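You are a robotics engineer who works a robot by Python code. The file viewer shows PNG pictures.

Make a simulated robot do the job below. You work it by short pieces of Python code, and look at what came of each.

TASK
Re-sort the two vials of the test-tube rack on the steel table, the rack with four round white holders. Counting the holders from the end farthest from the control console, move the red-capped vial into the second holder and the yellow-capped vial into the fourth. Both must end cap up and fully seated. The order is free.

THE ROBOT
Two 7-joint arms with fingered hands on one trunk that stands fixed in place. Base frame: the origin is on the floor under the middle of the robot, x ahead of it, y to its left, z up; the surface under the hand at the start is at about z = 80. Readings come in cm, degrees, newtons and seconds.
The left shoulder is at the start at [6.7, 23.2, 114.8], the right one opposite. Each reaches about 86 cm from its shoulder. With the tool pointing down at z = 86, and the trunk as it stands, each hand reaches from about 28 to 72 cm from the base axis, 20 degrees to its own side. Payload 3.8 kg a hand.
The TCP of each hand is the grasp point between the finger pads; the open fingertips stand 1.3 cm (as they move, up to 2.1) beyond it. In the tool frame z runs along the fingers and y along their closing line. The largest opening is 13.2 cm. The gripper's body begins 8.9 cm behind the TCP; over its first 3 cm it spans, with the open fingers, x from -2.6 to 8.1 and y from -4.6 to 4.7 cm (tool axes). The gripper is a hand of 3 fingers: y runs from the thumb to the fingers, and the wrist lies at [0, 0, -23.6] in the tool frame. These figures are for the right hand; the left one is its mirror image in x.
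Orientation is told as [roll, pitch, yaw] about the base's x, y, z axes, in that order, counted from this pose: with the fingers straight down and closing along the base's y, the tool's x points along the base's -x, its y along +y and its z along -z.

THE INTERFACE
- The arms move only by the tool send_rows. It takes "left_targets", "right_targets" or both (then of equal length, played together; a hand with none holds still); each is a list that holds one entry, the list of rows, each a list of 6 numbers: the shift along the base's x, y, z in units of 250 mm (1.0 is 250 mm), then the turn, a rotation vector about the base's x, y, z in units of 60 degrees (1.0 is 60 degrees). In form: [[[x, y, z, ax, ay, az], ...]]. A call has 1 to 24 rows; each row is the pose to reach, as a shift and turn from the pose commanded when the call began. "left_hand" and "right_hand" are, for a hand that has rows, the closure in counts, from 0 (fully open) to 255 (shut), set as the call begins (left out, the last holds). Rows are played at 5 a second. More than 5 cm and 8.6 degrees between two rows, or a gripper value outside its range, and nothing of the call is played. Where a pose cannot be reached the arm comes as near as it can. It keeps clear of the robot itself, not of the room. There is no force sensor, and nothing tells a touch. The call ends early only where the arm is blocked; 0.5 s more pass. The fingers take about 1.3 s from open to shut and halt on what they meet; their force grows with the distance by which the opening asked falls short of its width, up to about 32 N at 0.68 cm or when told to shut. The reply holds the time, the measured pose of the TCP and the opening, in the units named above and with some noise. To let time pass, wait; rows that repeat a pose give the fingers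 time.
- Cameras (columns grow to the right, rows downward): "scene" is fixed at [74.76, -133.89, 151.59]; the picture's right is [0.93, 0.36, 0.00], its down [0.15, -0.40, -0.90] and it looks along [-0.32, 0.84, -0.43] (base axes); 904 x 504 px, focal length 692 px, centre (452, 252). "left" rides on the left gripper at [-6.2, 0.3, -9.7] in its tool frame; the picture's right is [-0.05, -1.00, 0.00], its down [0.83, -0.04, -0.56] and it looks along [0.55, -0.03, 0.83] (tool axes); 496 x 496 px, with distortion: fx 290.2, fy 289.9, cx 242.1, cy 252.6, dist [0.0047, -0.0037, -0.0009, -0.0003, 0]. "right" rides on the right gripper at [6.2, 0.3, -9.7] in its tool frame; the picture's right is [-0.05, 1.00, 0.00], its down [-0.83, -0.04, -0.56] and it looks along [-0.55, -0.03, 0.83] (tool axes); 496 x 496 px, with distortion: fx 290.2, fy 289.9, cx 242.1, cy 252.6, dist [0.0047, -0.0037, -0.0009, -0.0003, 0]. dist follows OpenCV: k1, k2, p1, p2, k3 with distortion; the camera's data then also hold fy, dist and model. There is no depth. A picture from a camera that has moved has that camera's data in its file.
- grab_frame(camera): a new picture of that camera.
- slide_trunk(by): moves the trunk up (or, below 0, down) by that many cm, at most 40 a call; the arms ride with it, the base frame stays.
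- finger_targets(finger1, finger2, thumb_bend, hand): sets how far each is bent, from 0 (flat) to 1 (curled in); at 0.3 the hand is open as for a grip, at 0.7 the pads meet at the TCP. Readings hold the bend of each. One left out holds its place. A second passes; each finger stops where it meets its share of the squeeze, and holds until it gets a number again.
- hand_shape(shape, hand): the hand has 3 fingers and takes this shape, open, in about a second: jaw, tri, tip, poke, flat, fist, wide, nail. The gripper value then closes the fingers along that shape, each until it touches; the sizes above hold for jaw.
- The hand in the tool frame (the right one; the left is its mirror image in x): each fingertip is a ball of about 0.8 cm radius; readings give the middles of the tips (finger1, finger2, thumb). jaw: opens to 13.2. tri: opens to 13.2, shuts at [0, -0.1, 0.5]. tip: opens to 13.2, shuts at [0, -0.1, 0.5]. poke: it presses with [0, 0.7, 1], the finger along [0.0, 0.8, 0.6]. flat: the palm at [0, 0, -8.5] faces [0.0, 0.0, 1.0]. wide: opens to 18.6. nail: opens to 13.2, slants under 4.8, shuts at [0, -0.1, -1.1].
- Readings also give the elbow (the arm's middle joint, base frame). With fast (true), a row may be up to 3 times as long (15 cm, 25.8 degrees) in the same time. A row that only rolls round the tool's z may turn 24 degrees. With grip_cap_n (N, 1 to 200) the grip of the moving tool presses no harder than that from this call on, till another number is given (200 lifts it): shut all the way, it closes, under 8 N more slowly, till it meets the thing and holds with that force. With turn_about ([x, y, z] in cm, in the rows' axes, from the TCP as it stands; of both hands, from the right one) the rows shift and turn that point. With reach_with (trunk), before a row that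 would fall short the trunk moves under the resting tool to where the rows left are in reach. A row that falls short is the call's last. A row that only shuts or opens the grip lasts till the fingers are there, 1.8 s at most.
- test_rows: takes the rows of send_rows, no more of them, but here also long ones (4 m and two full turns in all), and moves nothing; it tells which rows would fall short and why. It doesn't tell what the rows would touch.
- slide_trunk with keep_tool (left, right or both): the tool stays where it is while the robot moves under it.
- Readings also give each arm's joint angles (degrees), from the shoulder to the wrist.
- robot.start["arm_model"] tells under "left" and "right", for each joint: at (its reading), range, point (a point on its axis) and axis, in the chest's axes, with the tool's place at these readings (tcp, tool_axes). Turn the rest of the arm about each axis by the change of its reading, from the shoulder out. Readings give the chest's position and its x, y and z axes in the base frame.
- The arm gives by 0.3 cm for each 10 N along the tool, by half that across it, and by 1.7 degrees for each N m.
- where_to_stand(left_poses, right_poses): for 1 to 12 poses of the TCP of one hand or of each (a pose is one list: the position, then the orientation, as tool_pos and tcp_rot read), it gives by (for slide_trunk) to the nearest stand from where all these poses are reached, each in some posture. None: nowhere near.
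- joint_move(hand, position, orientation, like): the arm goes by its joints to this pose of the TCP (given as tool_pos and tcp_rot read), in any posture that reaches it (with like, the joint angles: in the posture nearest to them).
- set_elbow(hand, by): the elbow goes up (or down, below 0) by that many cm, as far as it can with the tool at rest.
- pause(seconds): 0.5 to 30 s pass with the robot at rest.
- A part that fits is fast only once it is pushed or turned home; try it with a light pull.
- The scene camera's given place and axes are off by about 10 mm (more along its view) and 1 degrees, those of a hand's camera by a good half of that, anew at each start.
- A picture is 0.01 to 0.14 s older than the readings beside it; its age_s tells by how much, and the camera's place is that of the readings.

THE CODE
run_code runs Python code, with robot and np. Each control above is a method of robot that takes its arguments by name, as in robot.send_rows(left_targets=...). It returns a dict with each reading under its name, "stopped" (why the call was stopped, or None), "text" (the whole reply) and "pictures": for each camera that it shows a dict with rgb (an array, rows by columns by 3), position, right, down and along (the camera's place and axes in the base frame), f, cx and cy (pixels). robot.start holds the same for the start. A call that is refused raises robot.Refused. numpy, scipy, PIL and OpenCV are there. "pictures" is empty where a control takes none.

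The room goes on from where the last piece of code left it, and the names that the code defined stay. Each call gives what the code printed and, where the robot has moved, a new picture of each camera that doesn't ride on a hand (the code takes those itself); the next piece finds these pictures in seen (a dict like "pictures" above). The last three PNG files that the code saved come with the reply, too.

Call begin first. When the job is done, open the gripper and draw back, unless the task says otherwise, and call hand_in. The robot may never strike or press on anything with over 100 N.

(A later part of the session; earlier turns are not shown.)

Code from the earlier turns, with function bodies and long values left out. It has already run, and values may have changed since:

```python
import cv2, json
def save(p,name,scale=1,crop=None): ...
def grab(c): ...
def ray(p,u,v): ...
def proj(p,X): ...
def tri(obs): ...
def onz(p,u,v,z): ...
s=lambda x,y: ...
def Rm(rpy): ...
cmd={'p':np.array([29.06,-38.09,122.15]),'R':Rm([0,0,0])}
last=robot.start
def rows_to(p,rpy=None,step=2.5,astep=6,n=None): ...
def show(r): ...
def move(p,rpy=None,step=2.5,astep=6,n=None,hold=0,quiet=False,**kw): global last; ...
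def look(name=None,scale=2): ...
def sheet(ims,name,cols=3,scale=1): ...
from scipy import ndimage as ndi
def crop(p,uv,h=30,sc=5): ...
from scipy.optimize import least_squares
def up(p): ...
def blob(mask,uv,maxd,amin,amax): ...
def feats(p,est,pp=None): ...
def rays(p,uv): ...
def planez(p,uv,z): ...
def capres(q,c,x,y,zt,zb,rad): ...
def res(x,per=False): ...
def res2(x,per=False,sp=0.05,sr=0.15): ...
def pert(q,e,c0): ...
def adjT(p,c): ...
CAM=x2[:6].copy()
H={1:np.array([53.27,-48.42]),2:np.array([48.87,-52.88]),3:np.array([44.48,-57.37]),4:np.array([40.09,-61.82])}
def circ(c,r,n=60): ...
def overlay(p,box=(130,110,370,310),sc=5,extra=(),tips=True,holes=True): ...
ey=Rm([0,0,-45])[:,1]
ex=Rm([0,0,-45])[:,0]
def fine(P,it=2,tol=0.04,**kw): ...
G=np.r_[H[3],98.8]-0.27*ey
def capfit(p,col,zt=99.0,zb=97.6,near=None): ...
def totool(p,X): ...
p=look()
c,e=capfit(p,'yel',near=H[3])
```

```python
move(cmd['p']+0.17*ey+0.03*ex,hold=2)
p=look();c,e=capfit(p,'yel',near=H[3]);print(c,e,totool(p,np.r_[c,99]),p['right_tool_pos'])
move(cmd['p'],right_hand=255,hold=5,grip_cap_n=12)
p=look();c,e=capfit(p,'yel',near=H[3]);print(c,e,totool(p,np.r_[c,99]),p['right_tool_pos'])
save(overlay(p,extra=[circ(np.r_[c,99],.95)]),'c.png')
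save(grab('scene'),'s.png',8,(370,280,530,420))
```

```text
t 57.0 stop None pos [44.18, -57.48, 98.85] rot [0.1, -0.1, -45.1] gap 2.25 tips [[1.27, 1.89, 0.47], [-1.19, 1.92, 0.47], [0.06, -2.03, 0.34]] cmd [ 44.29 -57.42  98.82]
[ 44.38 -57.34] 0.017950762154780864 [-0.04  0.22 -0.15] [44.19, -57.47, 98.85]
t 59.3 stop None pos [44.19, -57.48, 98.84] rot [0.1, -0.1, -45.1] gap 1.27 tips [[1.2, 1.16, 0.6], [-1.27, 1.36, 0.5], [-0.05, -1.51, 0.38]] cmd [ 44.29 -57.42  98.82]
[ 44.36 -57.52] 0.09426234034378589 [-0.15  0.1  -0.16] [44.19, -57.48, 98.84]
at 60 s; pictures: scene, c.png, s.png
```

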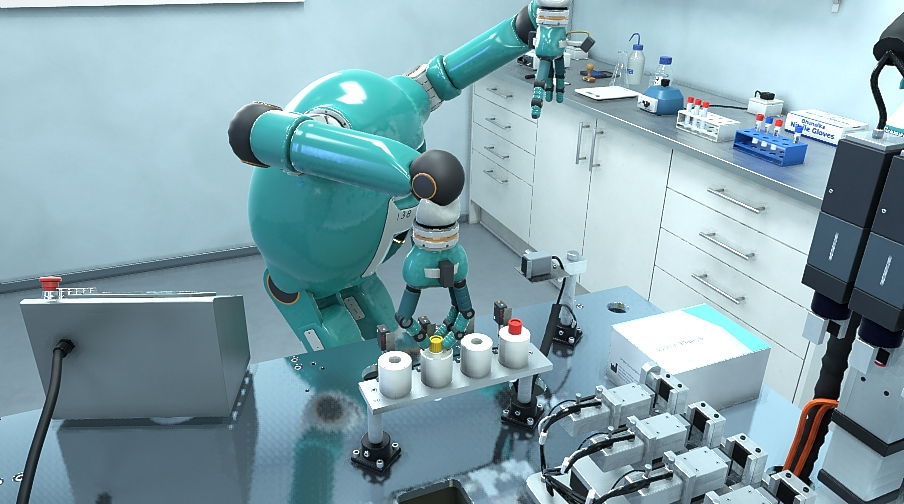

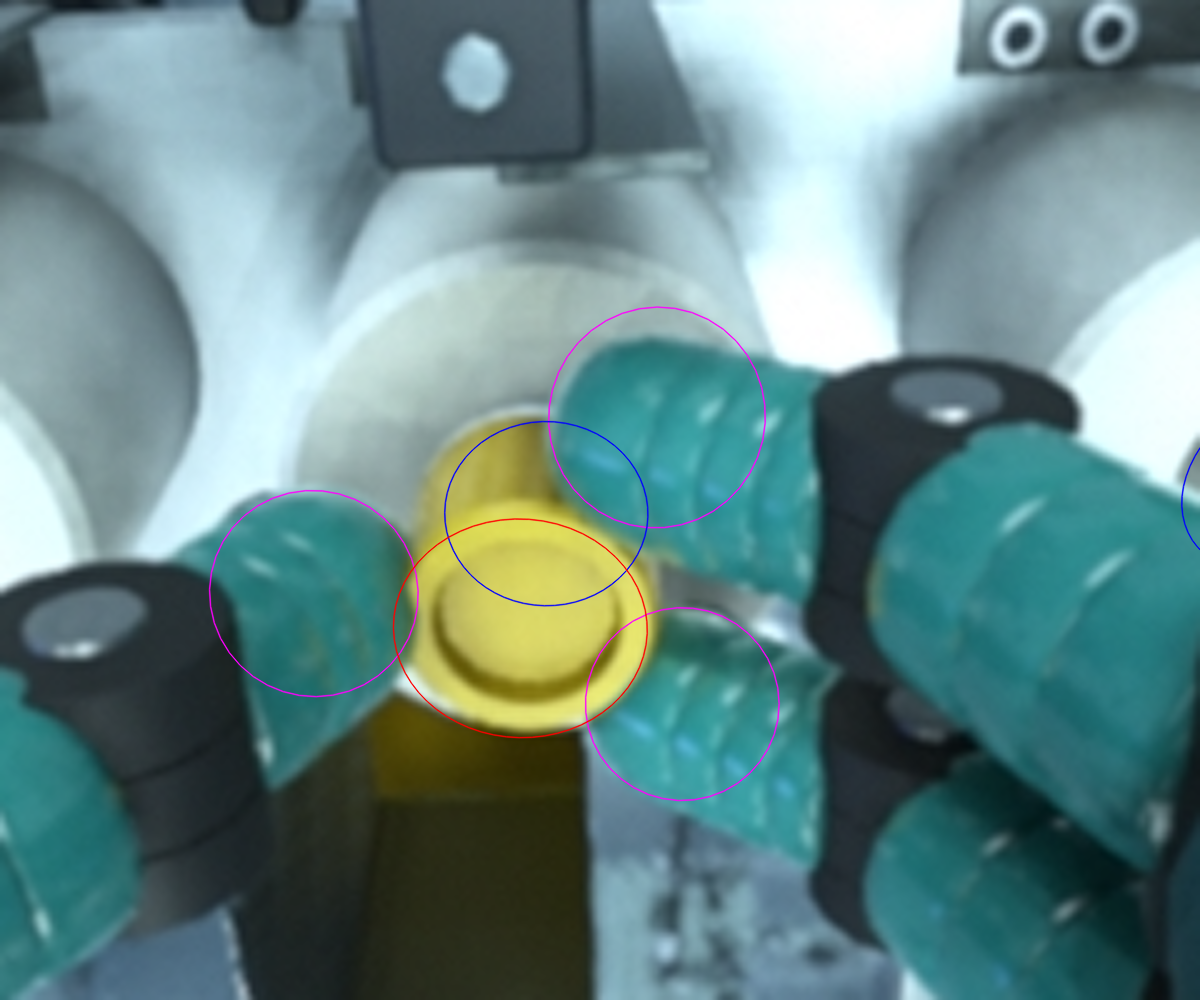

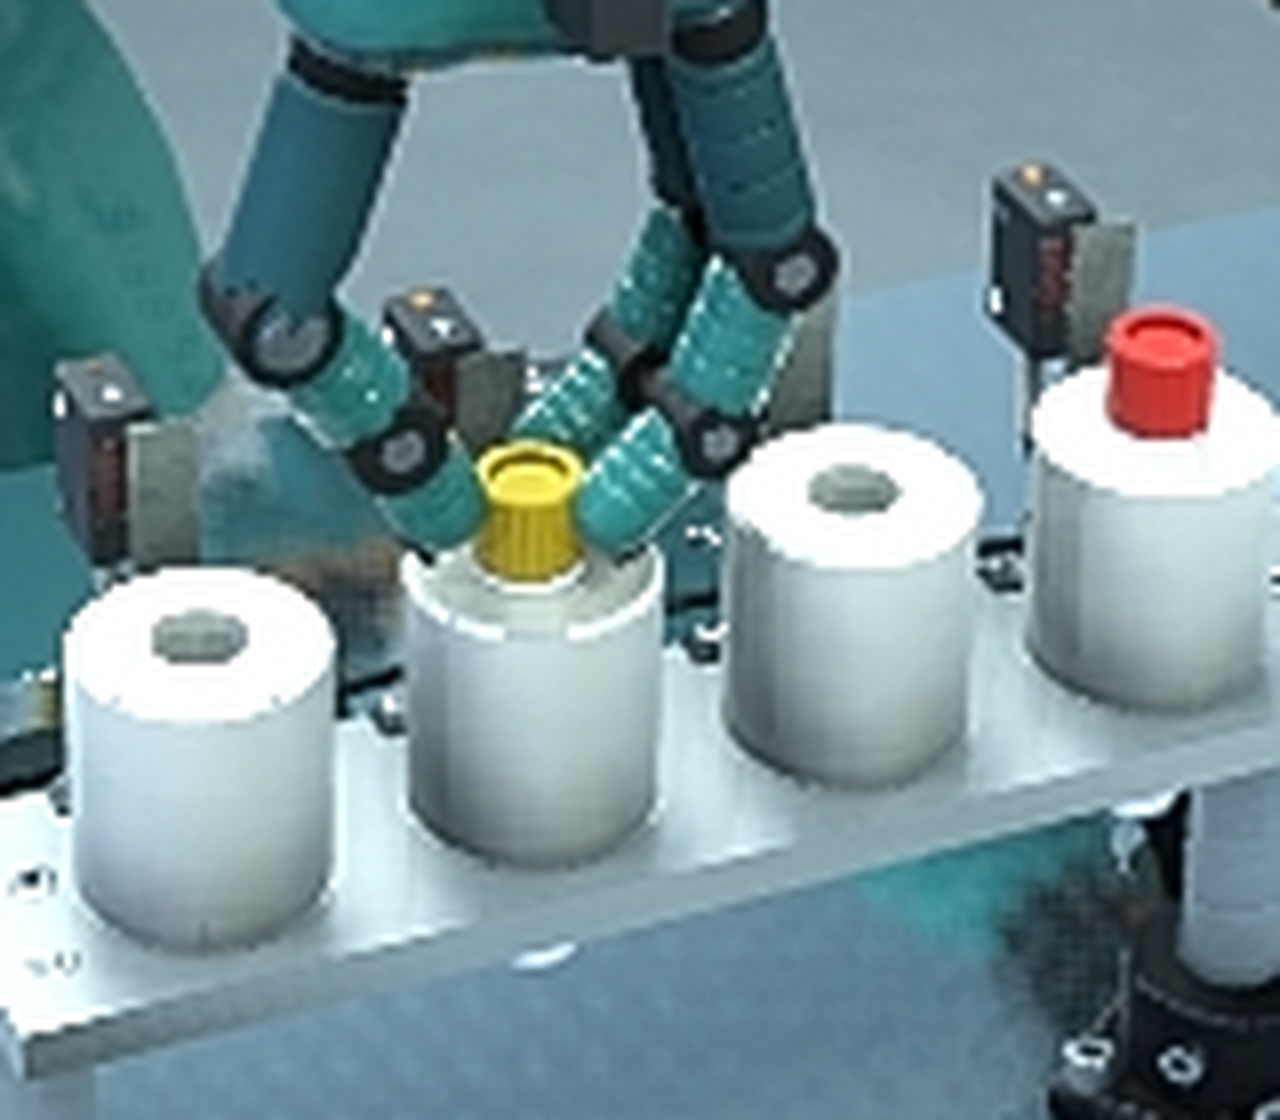

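```python
grasp_cmd=cmd['p'].copy();grasp_meas=np.array(last['right_tool_pos'])
move(cmd['p']+[0,0,4]+0.05*ey,step=0.4,hold=1)
p=look();save(overlay(p),'c.png')
save(grab('scene'),'s.png',7,(370,250,530,420))
```

```text
t 62.3 stop None pos [44.27, -57.32, 102.78] rot [0.0, 0.0, -45.1] gap 1.2 tips [[1.2, 1.16, 0.6], [-1.27, 1.36, 0.5], [-0.05, -1.51, 0.38]] cmd [ 44.32 -57.39 102.82]
at 63 s; pictures: scene, c.png, s.png
```

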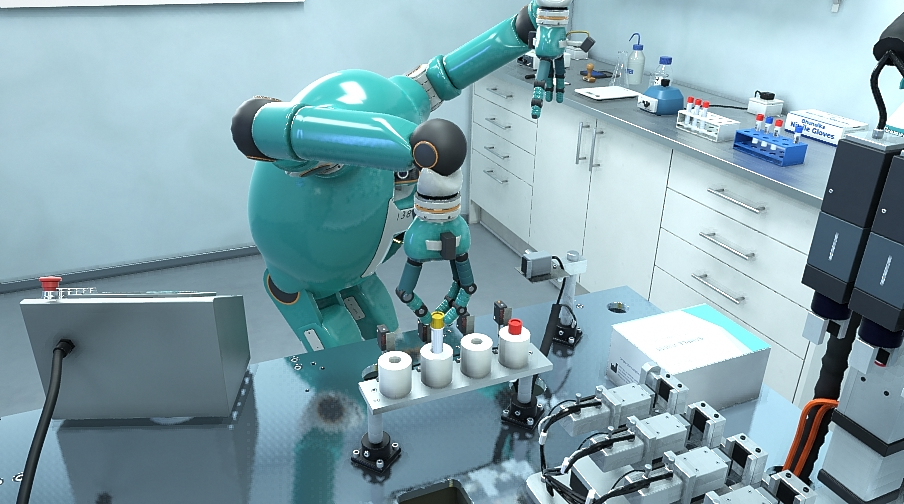

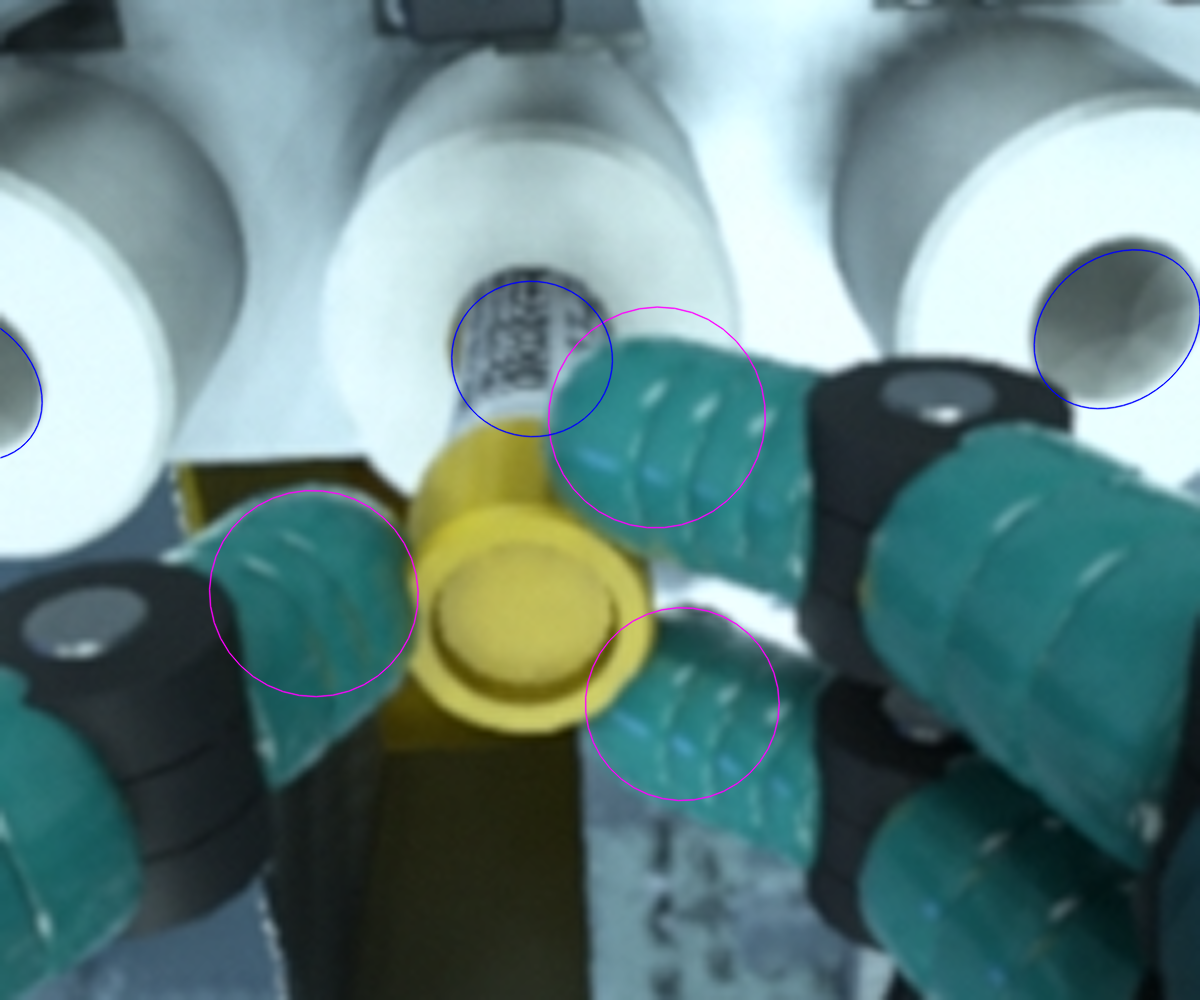

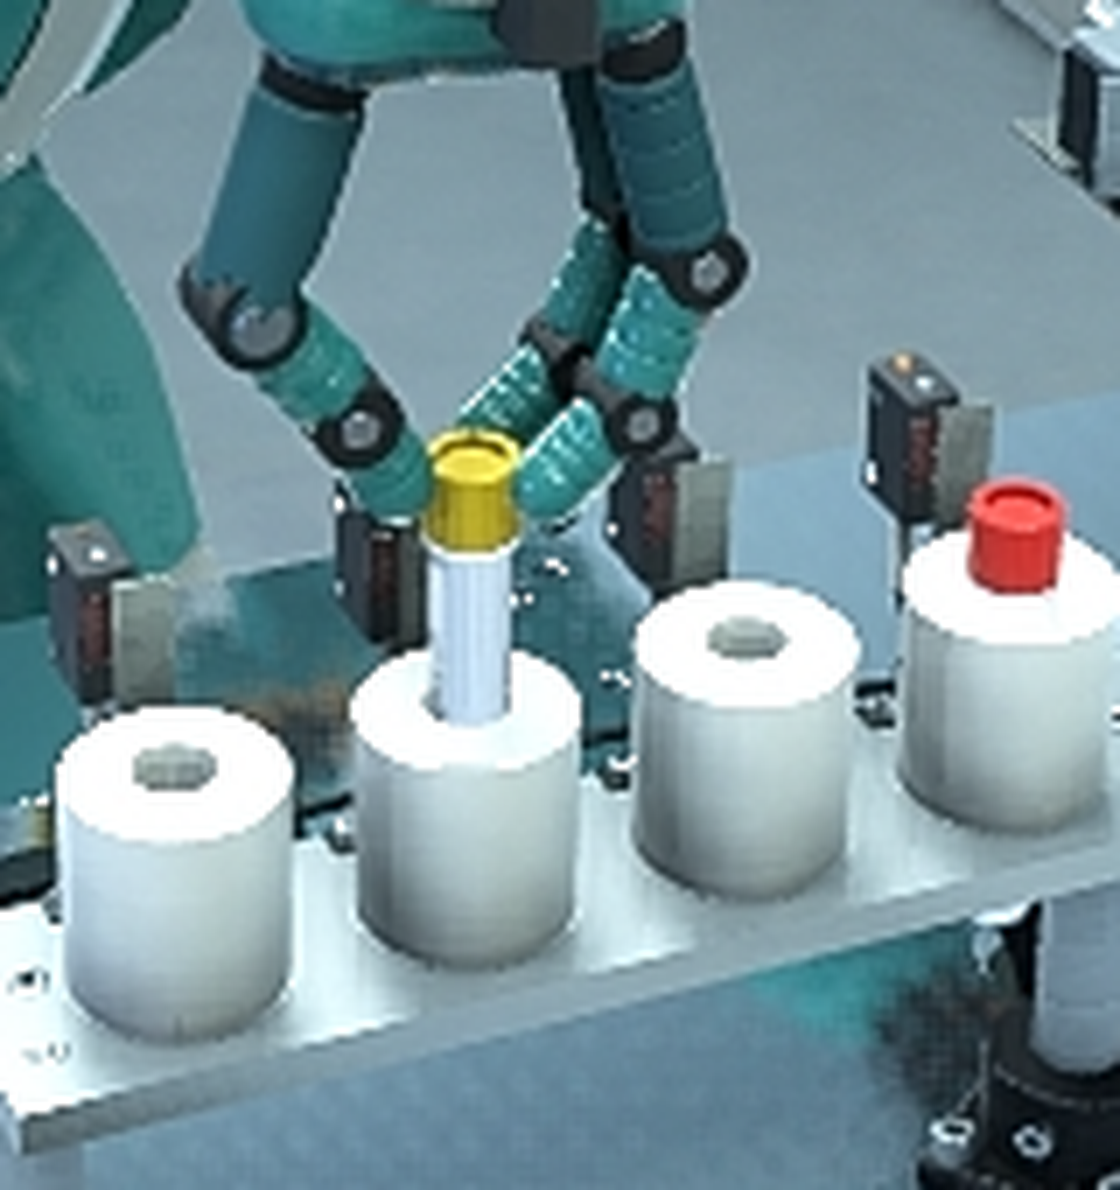

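```python
move(cmd['p']+[0,0,4],step=0.4,hold=1)
p1=look();s1=grab('scene')
move(cmd['p']+[0,0,3],step=0.4,hold=1)
p2=look();s2=grab('scene')
sheet([overlay(p,(180,110,310,280),6,tips=False) for p in (p1,p2)],'c.png',2)
def sc(s,box=(380,250,500,400),k=6): return cv2.resize(np.ascontiguousarray(s['rgb'][box[1]:box[3],box[0]:box[2]]),None,fx=k,fy=k,interpolation=cv2.INTER_CUBIC)
sheet([sc(s1),sc(s2)],'s.png',2)
```

```text
t 65.1 stop None pos [44.37, -57.41, 106.75] rot [0.1, -0.1, -45.0] gap 1.23 tips [[1.2, 1.16, 0.6], [-1.27, 1.36, 0.5], [-0.05, -1.51, 0.38]] cmd [ 44.32 -57.39 106.82]
t 67.7 stop None pos [44.25, -57.44, 109.82] rot [0.1, -0.1, -45.1] gap 1.23 tips [[1.2, 1.16, 0.6], [-1.27, 1.36, 0.5], [-0.05, -1.51, 0.38]] cmd [ 44.32 -57.39 109.82]
at 68 s; pictures: scene, c.png, s.png
```

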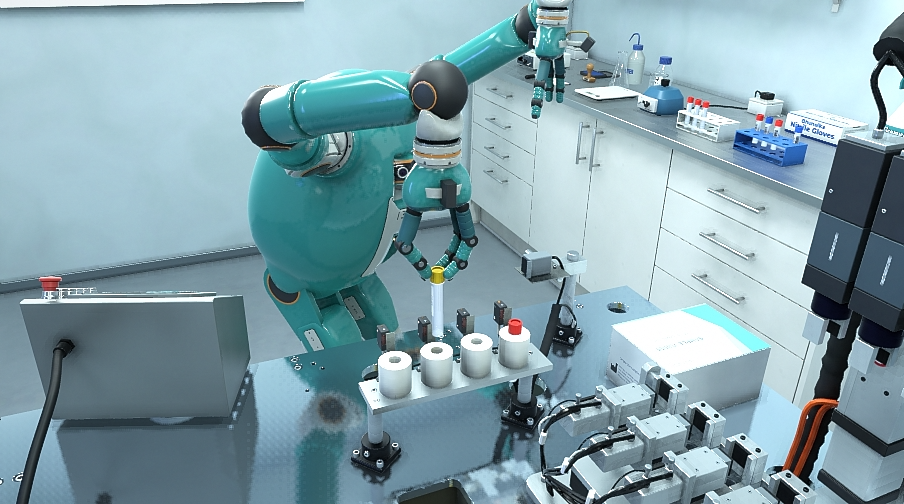

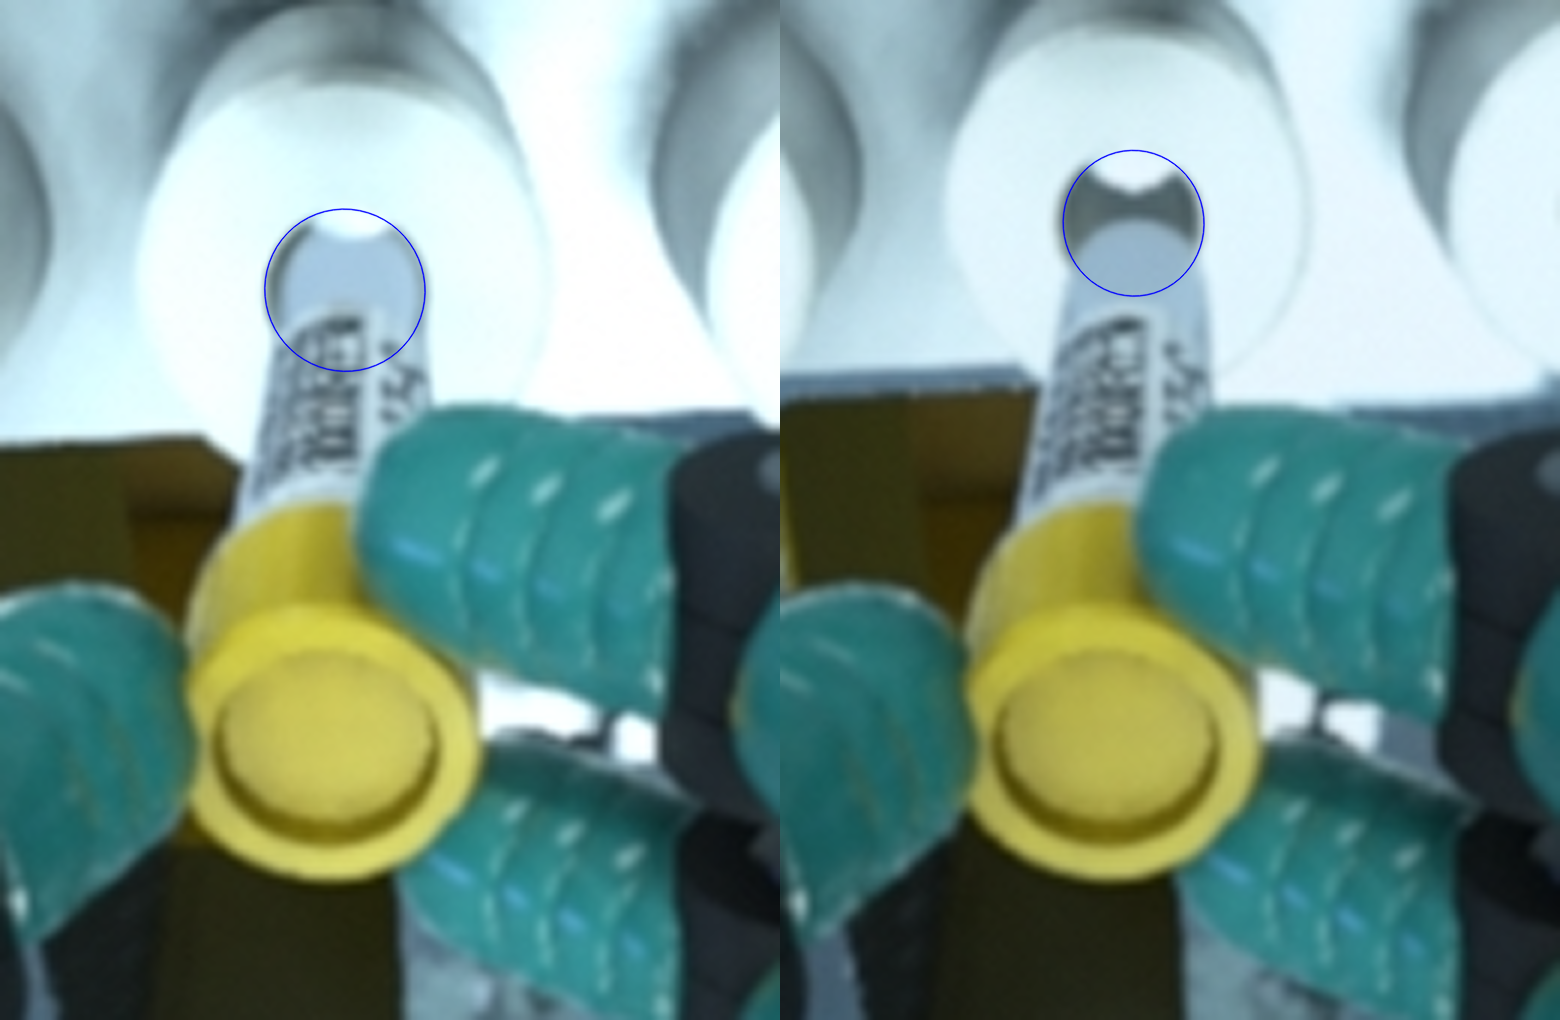

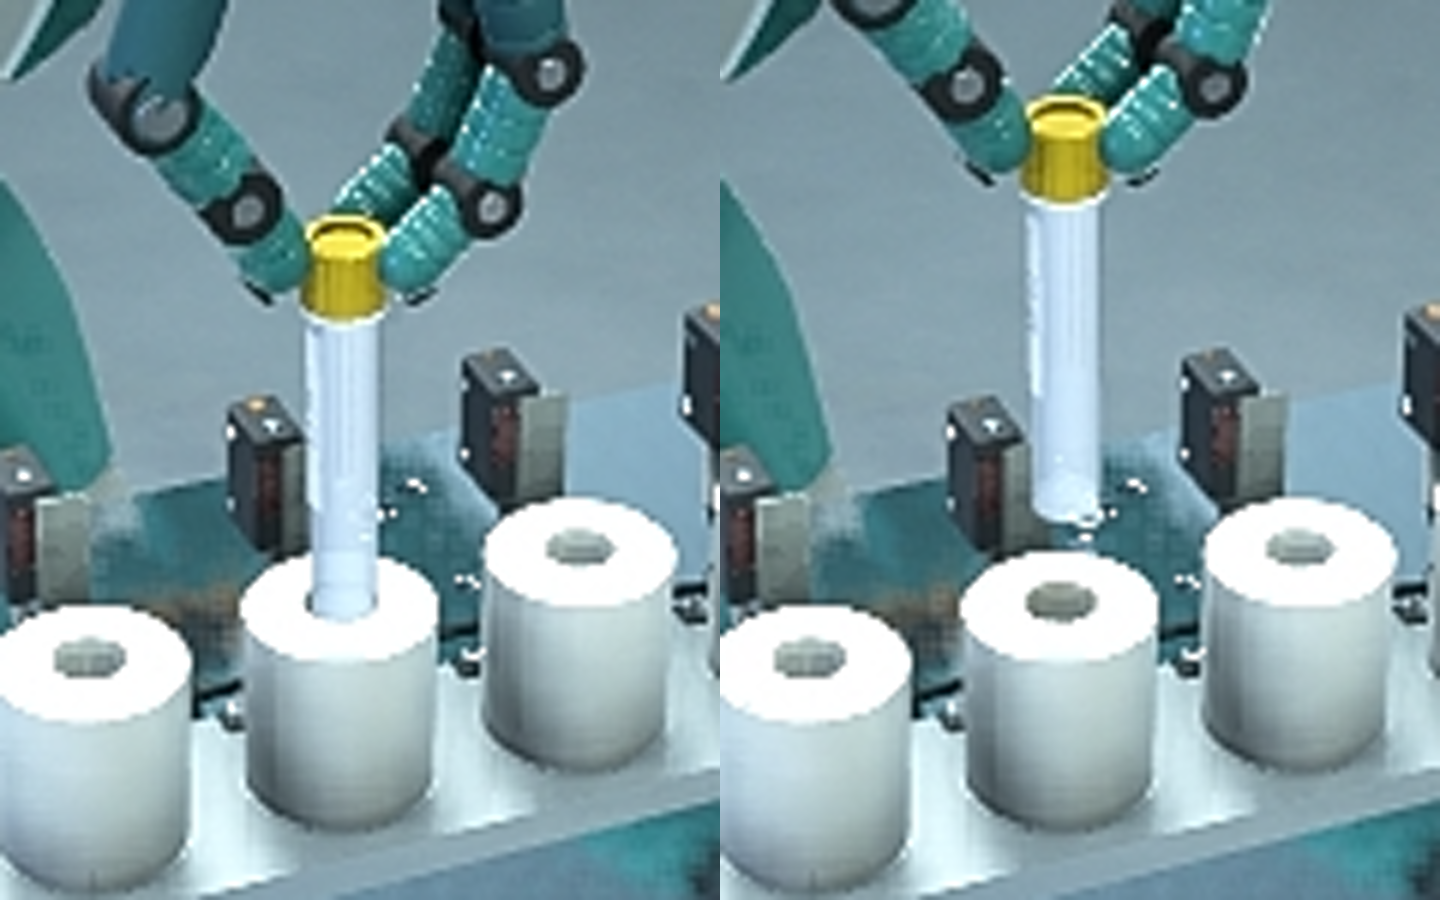

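```python
off3=np.array(p2['right_tool_pos'])[:2]-H[3]
d34=np.r_[H[4]-H[3],0]
move(cmd['p']+d34/2,step=0.6,hold=1)
p3=look();s3=grab('scene')
move(cmd['p']+d34/2,step=0.6,hold=1)
p4=look();s4=grab('scene')
def fromtool(p,X): return np.array(p['right_tool_pos'])+np.array(X)@Rm(p['right_tcp_rot']).T
def tube(p,tip,r=.79): return fromtool(p,circ(tip,r))
TIP=np.array([0,0.3,10.1])
sheet([overlay(p,(210,125,270,195),10,tips=False,extra=[tube(p,TIP)]) for p in (p1,p2,p3,p4)],'c.png',2)
sheet([sc(s3,(370,250,460,380),8),sc(s4,(370,250,460,380),8)],'s.png',2)
```

```text
t 69.8 stop None pos [41.97, -59.5, 109.81] rot [0.1, -0.1, -45.1] gap 1.23 tips [[1.2, 1.16, 0.6], [-1.27, 1.36, 0.5], [-0.05, -1.51, 0.38]] cmd [ 42.13 -59.61 109.82]
t 71.8 stop None pos [39.92, -61.86, 109.87] rot [0.1, -0.1, -45.1] gap 1.23 tips [[1.2, 1.16, 0.6], [-1.27, 1.36, 0.5], [-0.05, -1.51, 0.38]] cmd [ 39.93 -61.84 109.82]
at 72 s; pictures: scene, c.png, s.png
```

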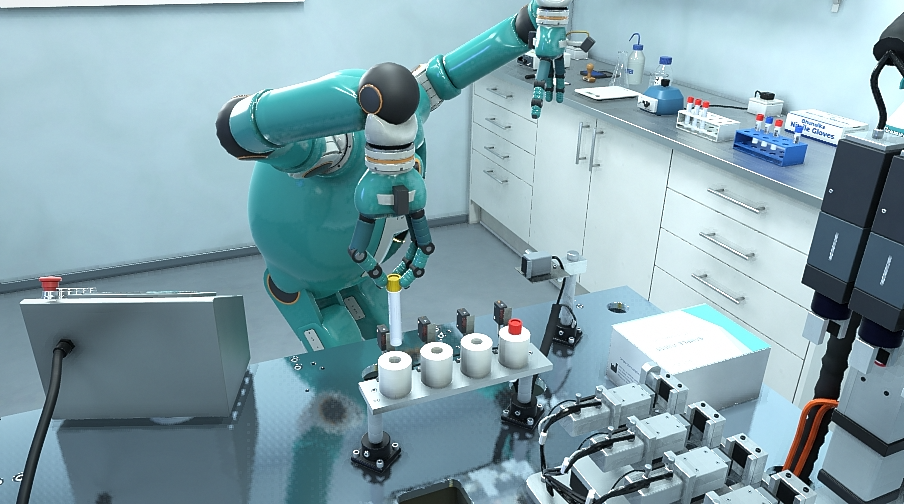

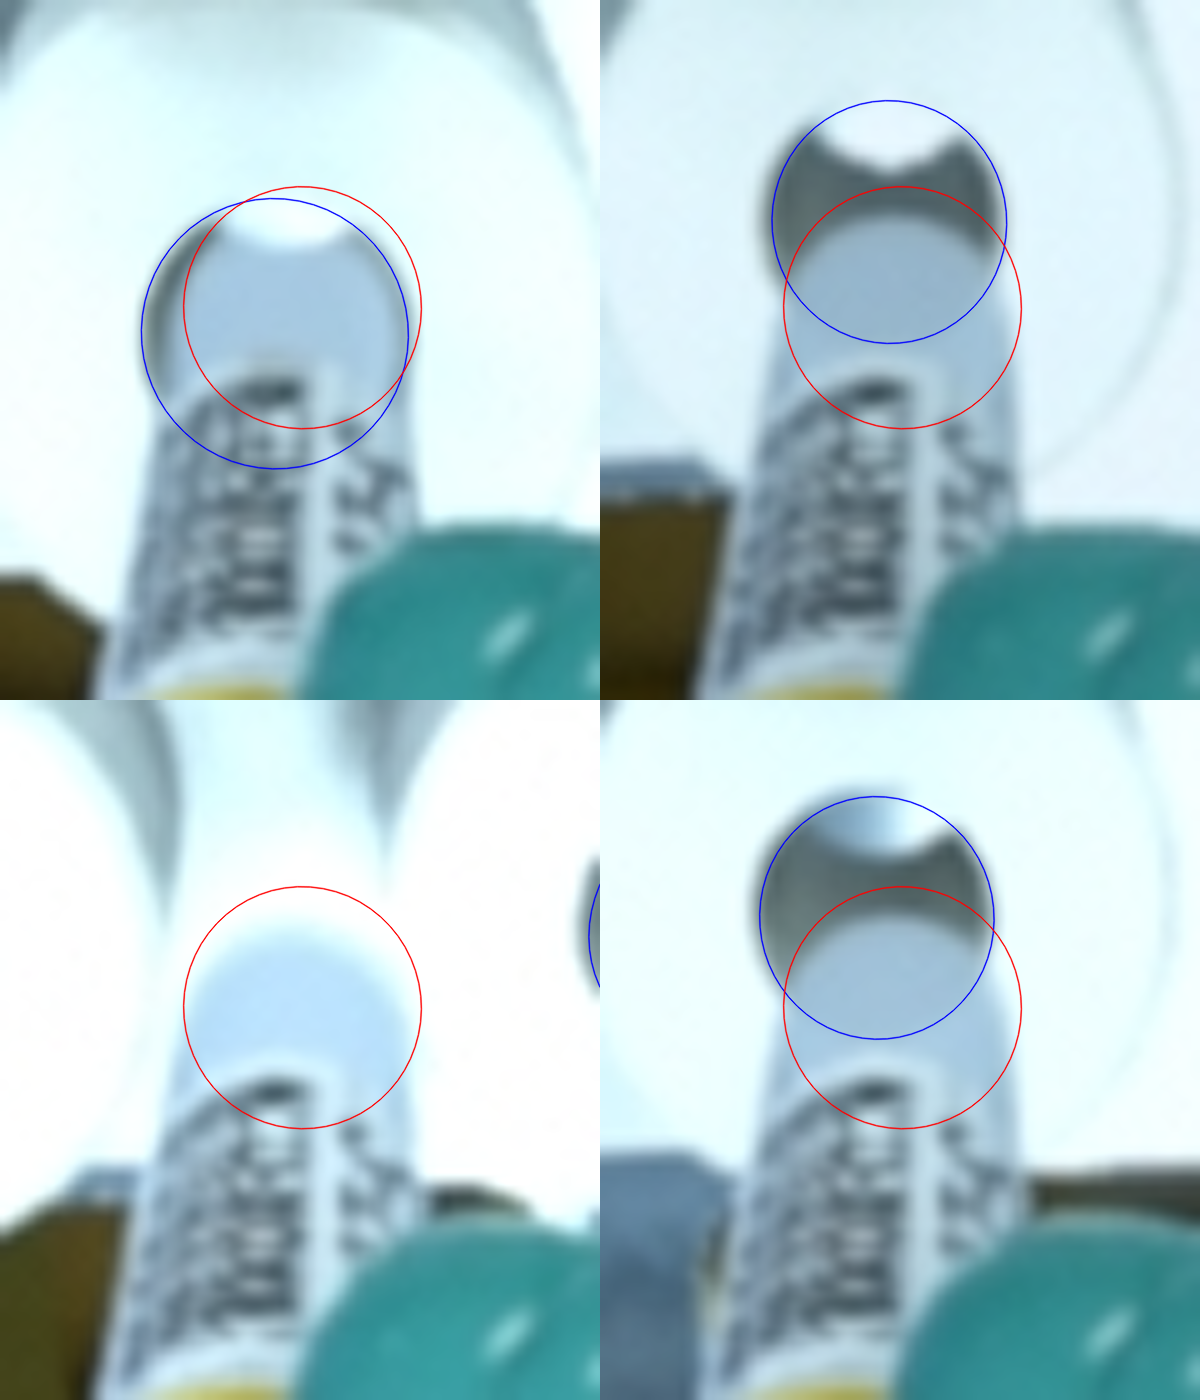

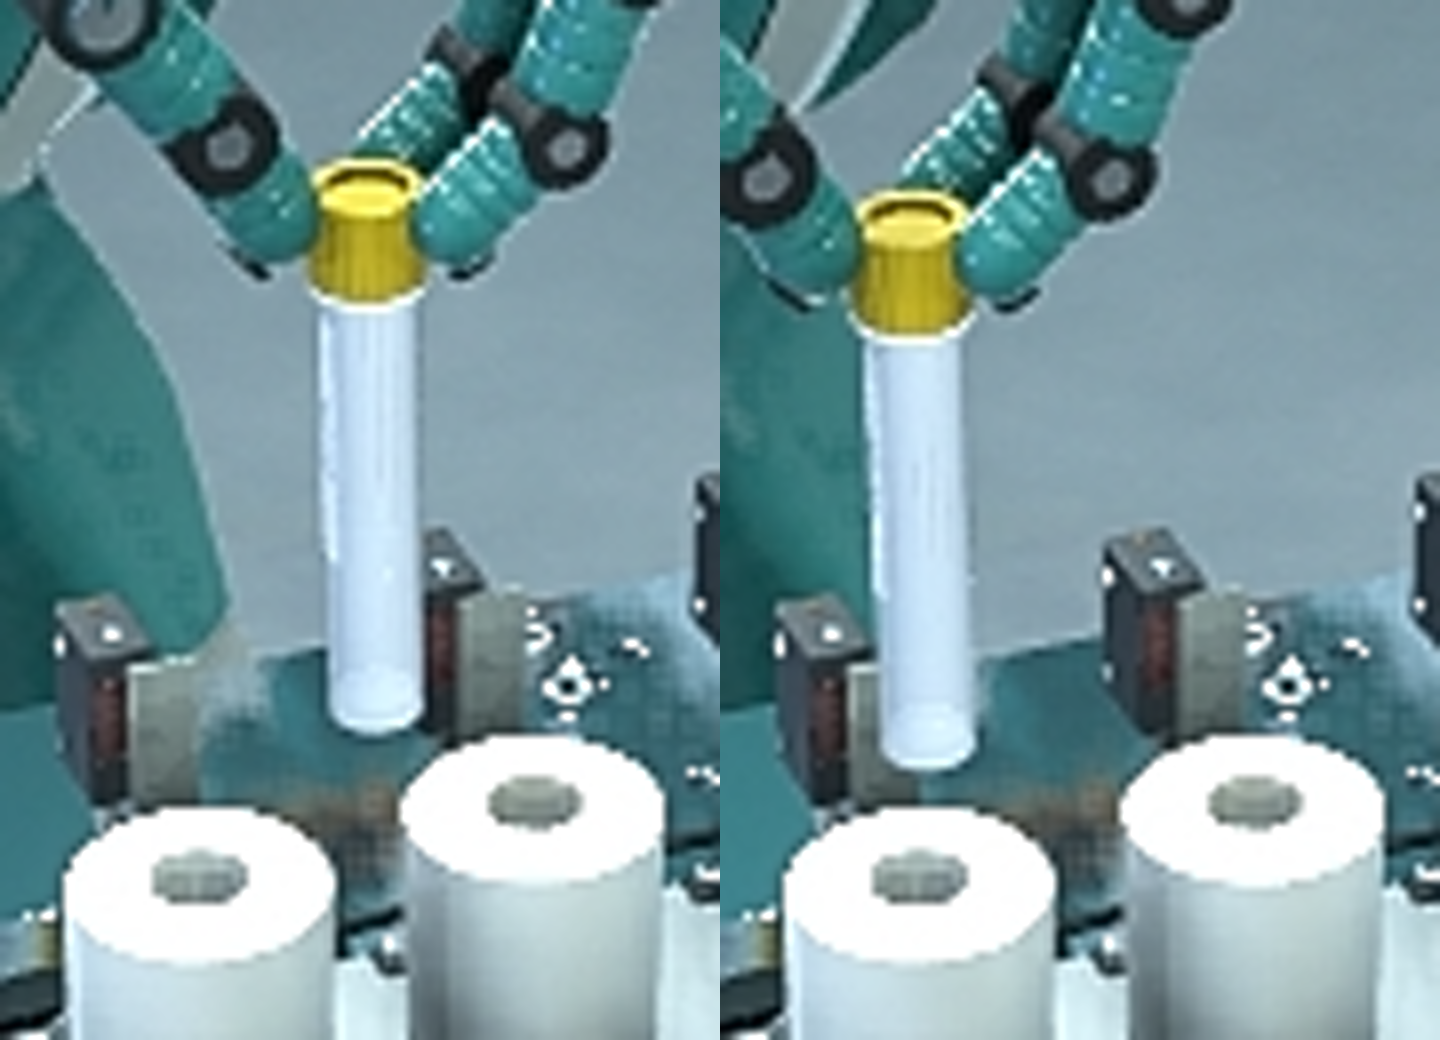

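```python
def holefit(p,near,rh=0.885,z=97.1):
    q=adjT(p,CAM);g=p['rgb'].astype(float).mean(2);pts=[]
    rs=np.linspace(.55,1.2,66)
    for a in np.linspace(0,2*np.pi,72,endpoint=False):
        X=np.c_[near[0]+rs*np.cos(a),near[1]+rs*np.sin(a),rs*0+z];uv=proj(q,X)
        v=ndi.map_coordinates(g,[uv[:,1],uv[:,0]],order=1)
        hi=v[-8:].mean();lo=v.min()
        if hi<205 or lo>150: continue
        k=np.where(v<(hi+lo)/2)[0].max()
        if k<len(rs)-2: pts.append(X[k,:2]+(X[1,:2]-X[0,:2])*.5)
    pts=np.array(pts)
    s=least_squares(lambda c:np.linalg.norm(pts-c,axis=1)-rh,near,loss='cauchy',f_scale=.02)
    return s.x,len(pts),round(float(np.median(np.abs(s.fun))),3)
TIP=np.array([-0.12,0.23,10.1])
def align(p,k):
    c,n,e=holefit(p,H[k]);t=fromtool(p,TIP);err=np.r_[c-t[:2],0]
    print('hole',c,n,e,'tip',t,'err tool x,y',round(err@ex,2),round(err@ey,2));return c,err
for p,k in ((p1,3),(p2,3),(p4,4)): c,err=align(p,k)
move(cmd['p']+err+[0,0,-1.5],step=0.4,hold=2)
p=look();c,err=align(p,4)
save(overlay(p,(210,120,270,190),12,tips=False,holes=False,extra=[tube(p,TIP,.73),circ(np.r_[c,97.1],.885)]),'c.png')
save(sc(grab('scene'),(370,270,430,380),9),'s.png')
```

```text
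hole [ 44.51 -57.39] 16 0.005 tip [ 44.62 -57.35  96.62] err tool x,y 0.05 -0.1
hole [ 44.45 -57.42] 31 0.005 tip [ 44.52 -57.36  99.72] err tool x,y 0.01 -0.09
hole [ 40.06 -61.83] 35 0.007 tip [ 40.21 -61.76  99.77] err tool x,y 0.06 -0.16
t 73.6 stop None pos [39.72, -61.82, 108.29] rot [0.1, -0.1, -45.1] gap 1.23 tips [[1.2, 1.16, 0.6], [-1.27, 1.36, 0.5], [-0.05, -1.51, 0.38]] cmd [ 39.77 -61.91 108.32]
hole [ 40.   -61.84] 29 0.007 tip [ 39.98 -61.76  98.19] err tool x,y -0.08 -0.04
at 74 s; pictures: scene, c.png, s.png
```

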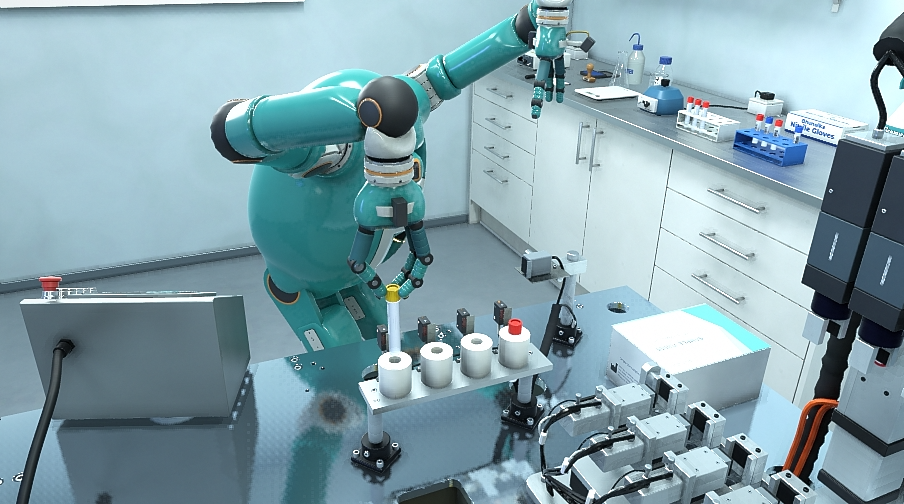

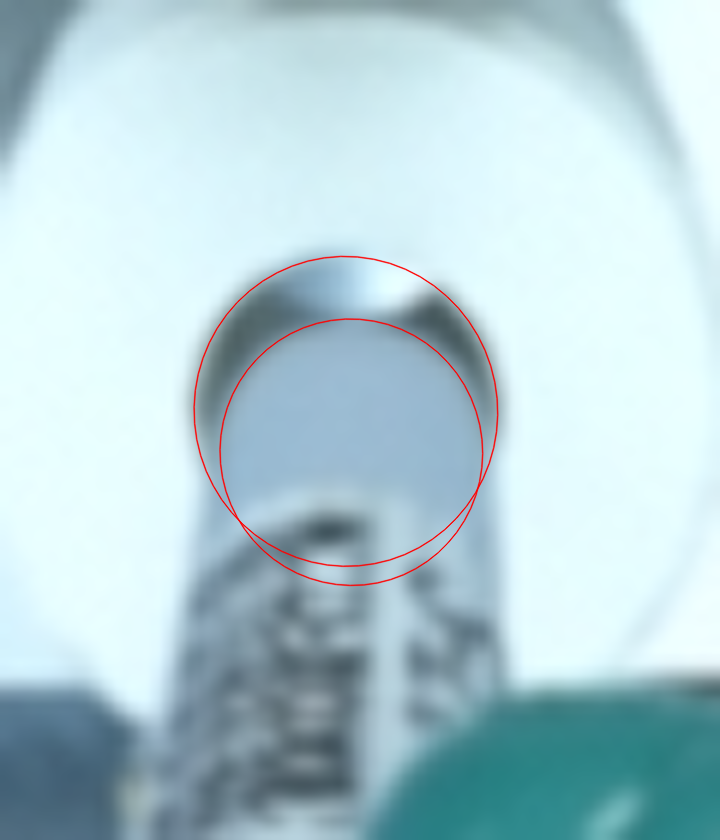

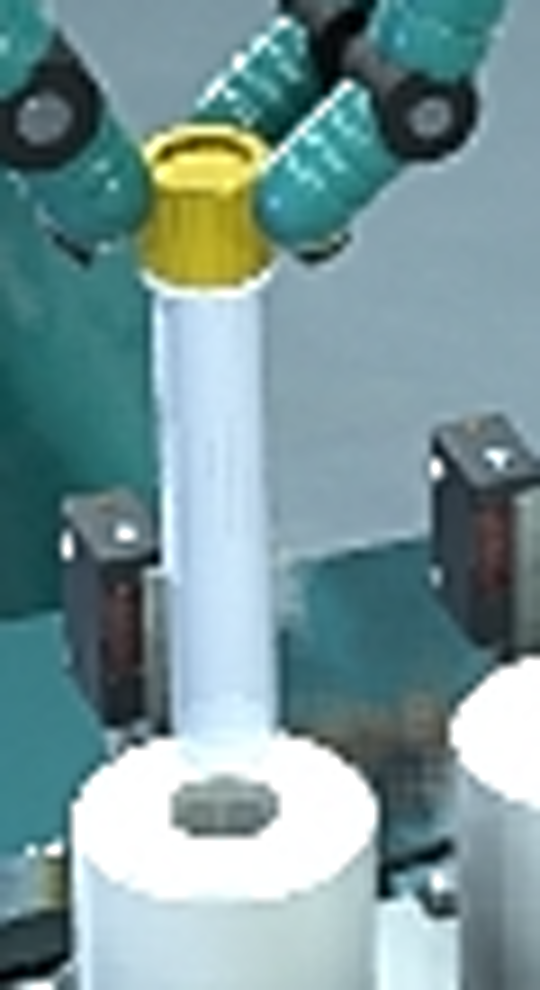

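```python
def chk(k,box=(370,270,430,380)):
    p=look();c,err=align(p,k)
    a=overlay(p,(210,120,270,190),12,tips=False,holes=False,extra=[tube(p,TIP,.73),circ(np.r_[c,97.1],.885)])
    b=sc(grab('scene'),box,8);b=cv2.resize(b,(int(b.shape[1]*a.shape[0]/b.shape[0]),a.shape[0]))
    save(np.hstack([a,b]),'c.png');return p,err
move(cmd['p']+err+[0,0,-0.8],step=0.3,hold=2)
p,err=chk(4)
```

```text
t 75.2 stop None pos [39.67, -61.87, 107.31] rot [0.1, -0.1, -45.1] gap 1.23 tips [[1.2, 1.16, 0.6], [-1.27, 1.36, 0.5], [-0.05, -1.51, 0.38]] cmd [ 39.8  -61.99 107.52]
hole [ 39.98 -61.74] 29 0.012 tip [ 39.96 -61.78  97.22] err tool x,y 0.02 0.04
at 76 s; pictures: scene, c.png
```

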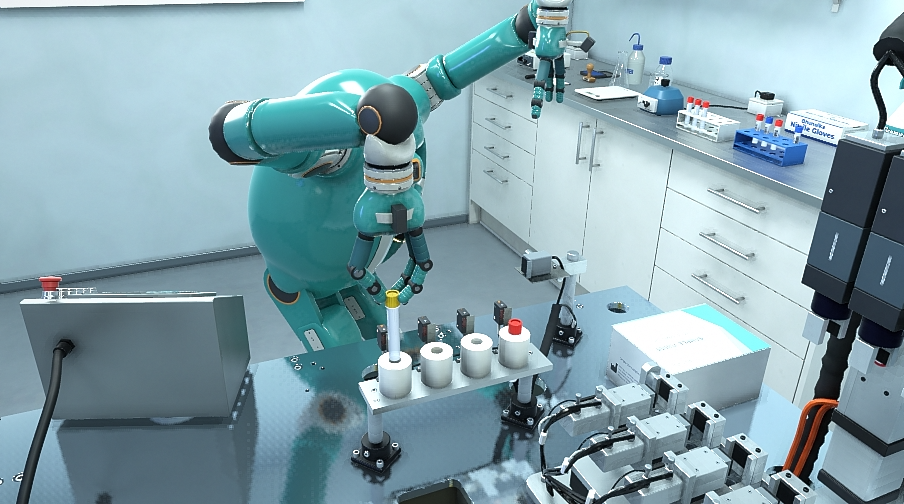

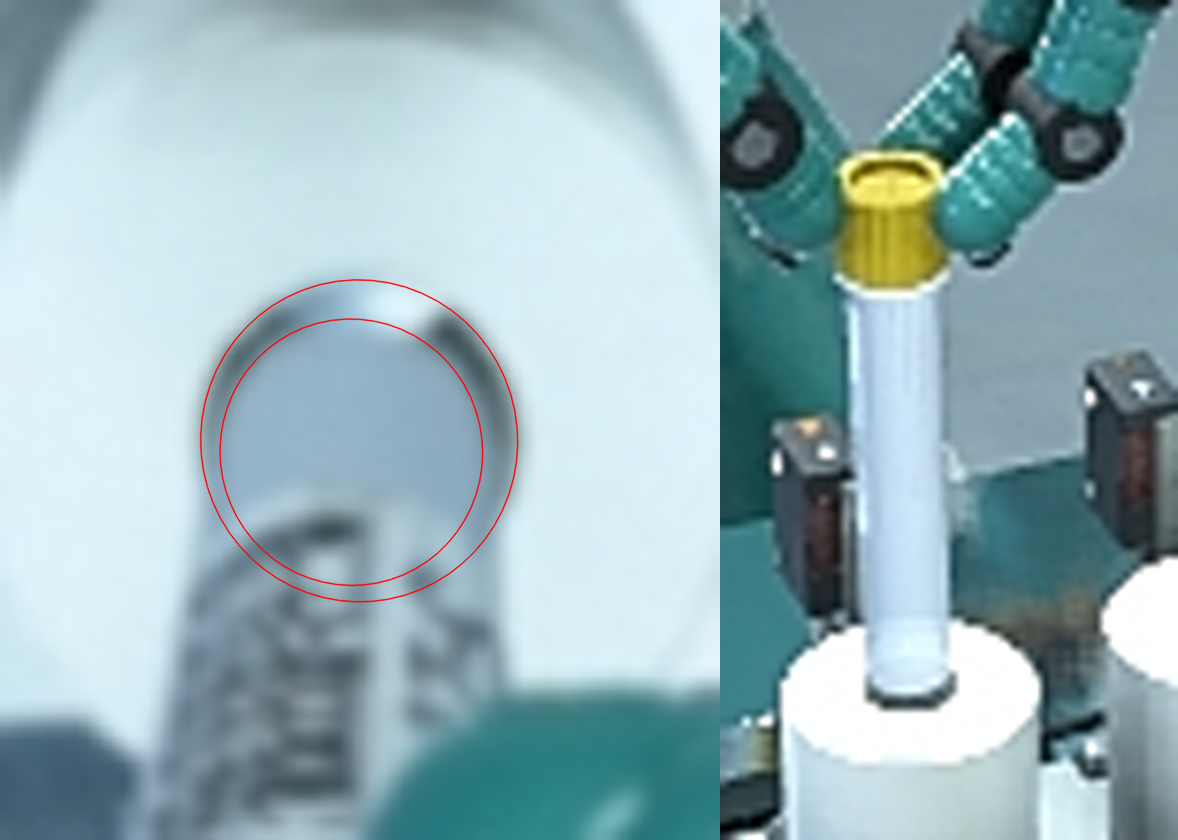

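```python
move(cmd['p']+err*.7+[0,0,-0.8],step=0.2,hold=1)
p,err=chk(4)
save(overlay(p,(180,110,310,280),6,tips=False),'c2.png')
```

```text
t 77.0 stop None pos [39.79, -61.89, 106.68] rot [0.0, -0.1, -45.1] gap 1.23 tips [[1.2, 1.16, 0.6], [-1.27, 1.36, 0.5], [-0.05, -1.51, 0.38]] cmd [ 39.81 -61.96 106.72]
hole [ 40.02 -61.78] 23 0.009 tip [ 40.05 -61.83  96.59] err tool x,y 0.05 0.01
at 78 s; pictures: scene, c.png, c2.png
```

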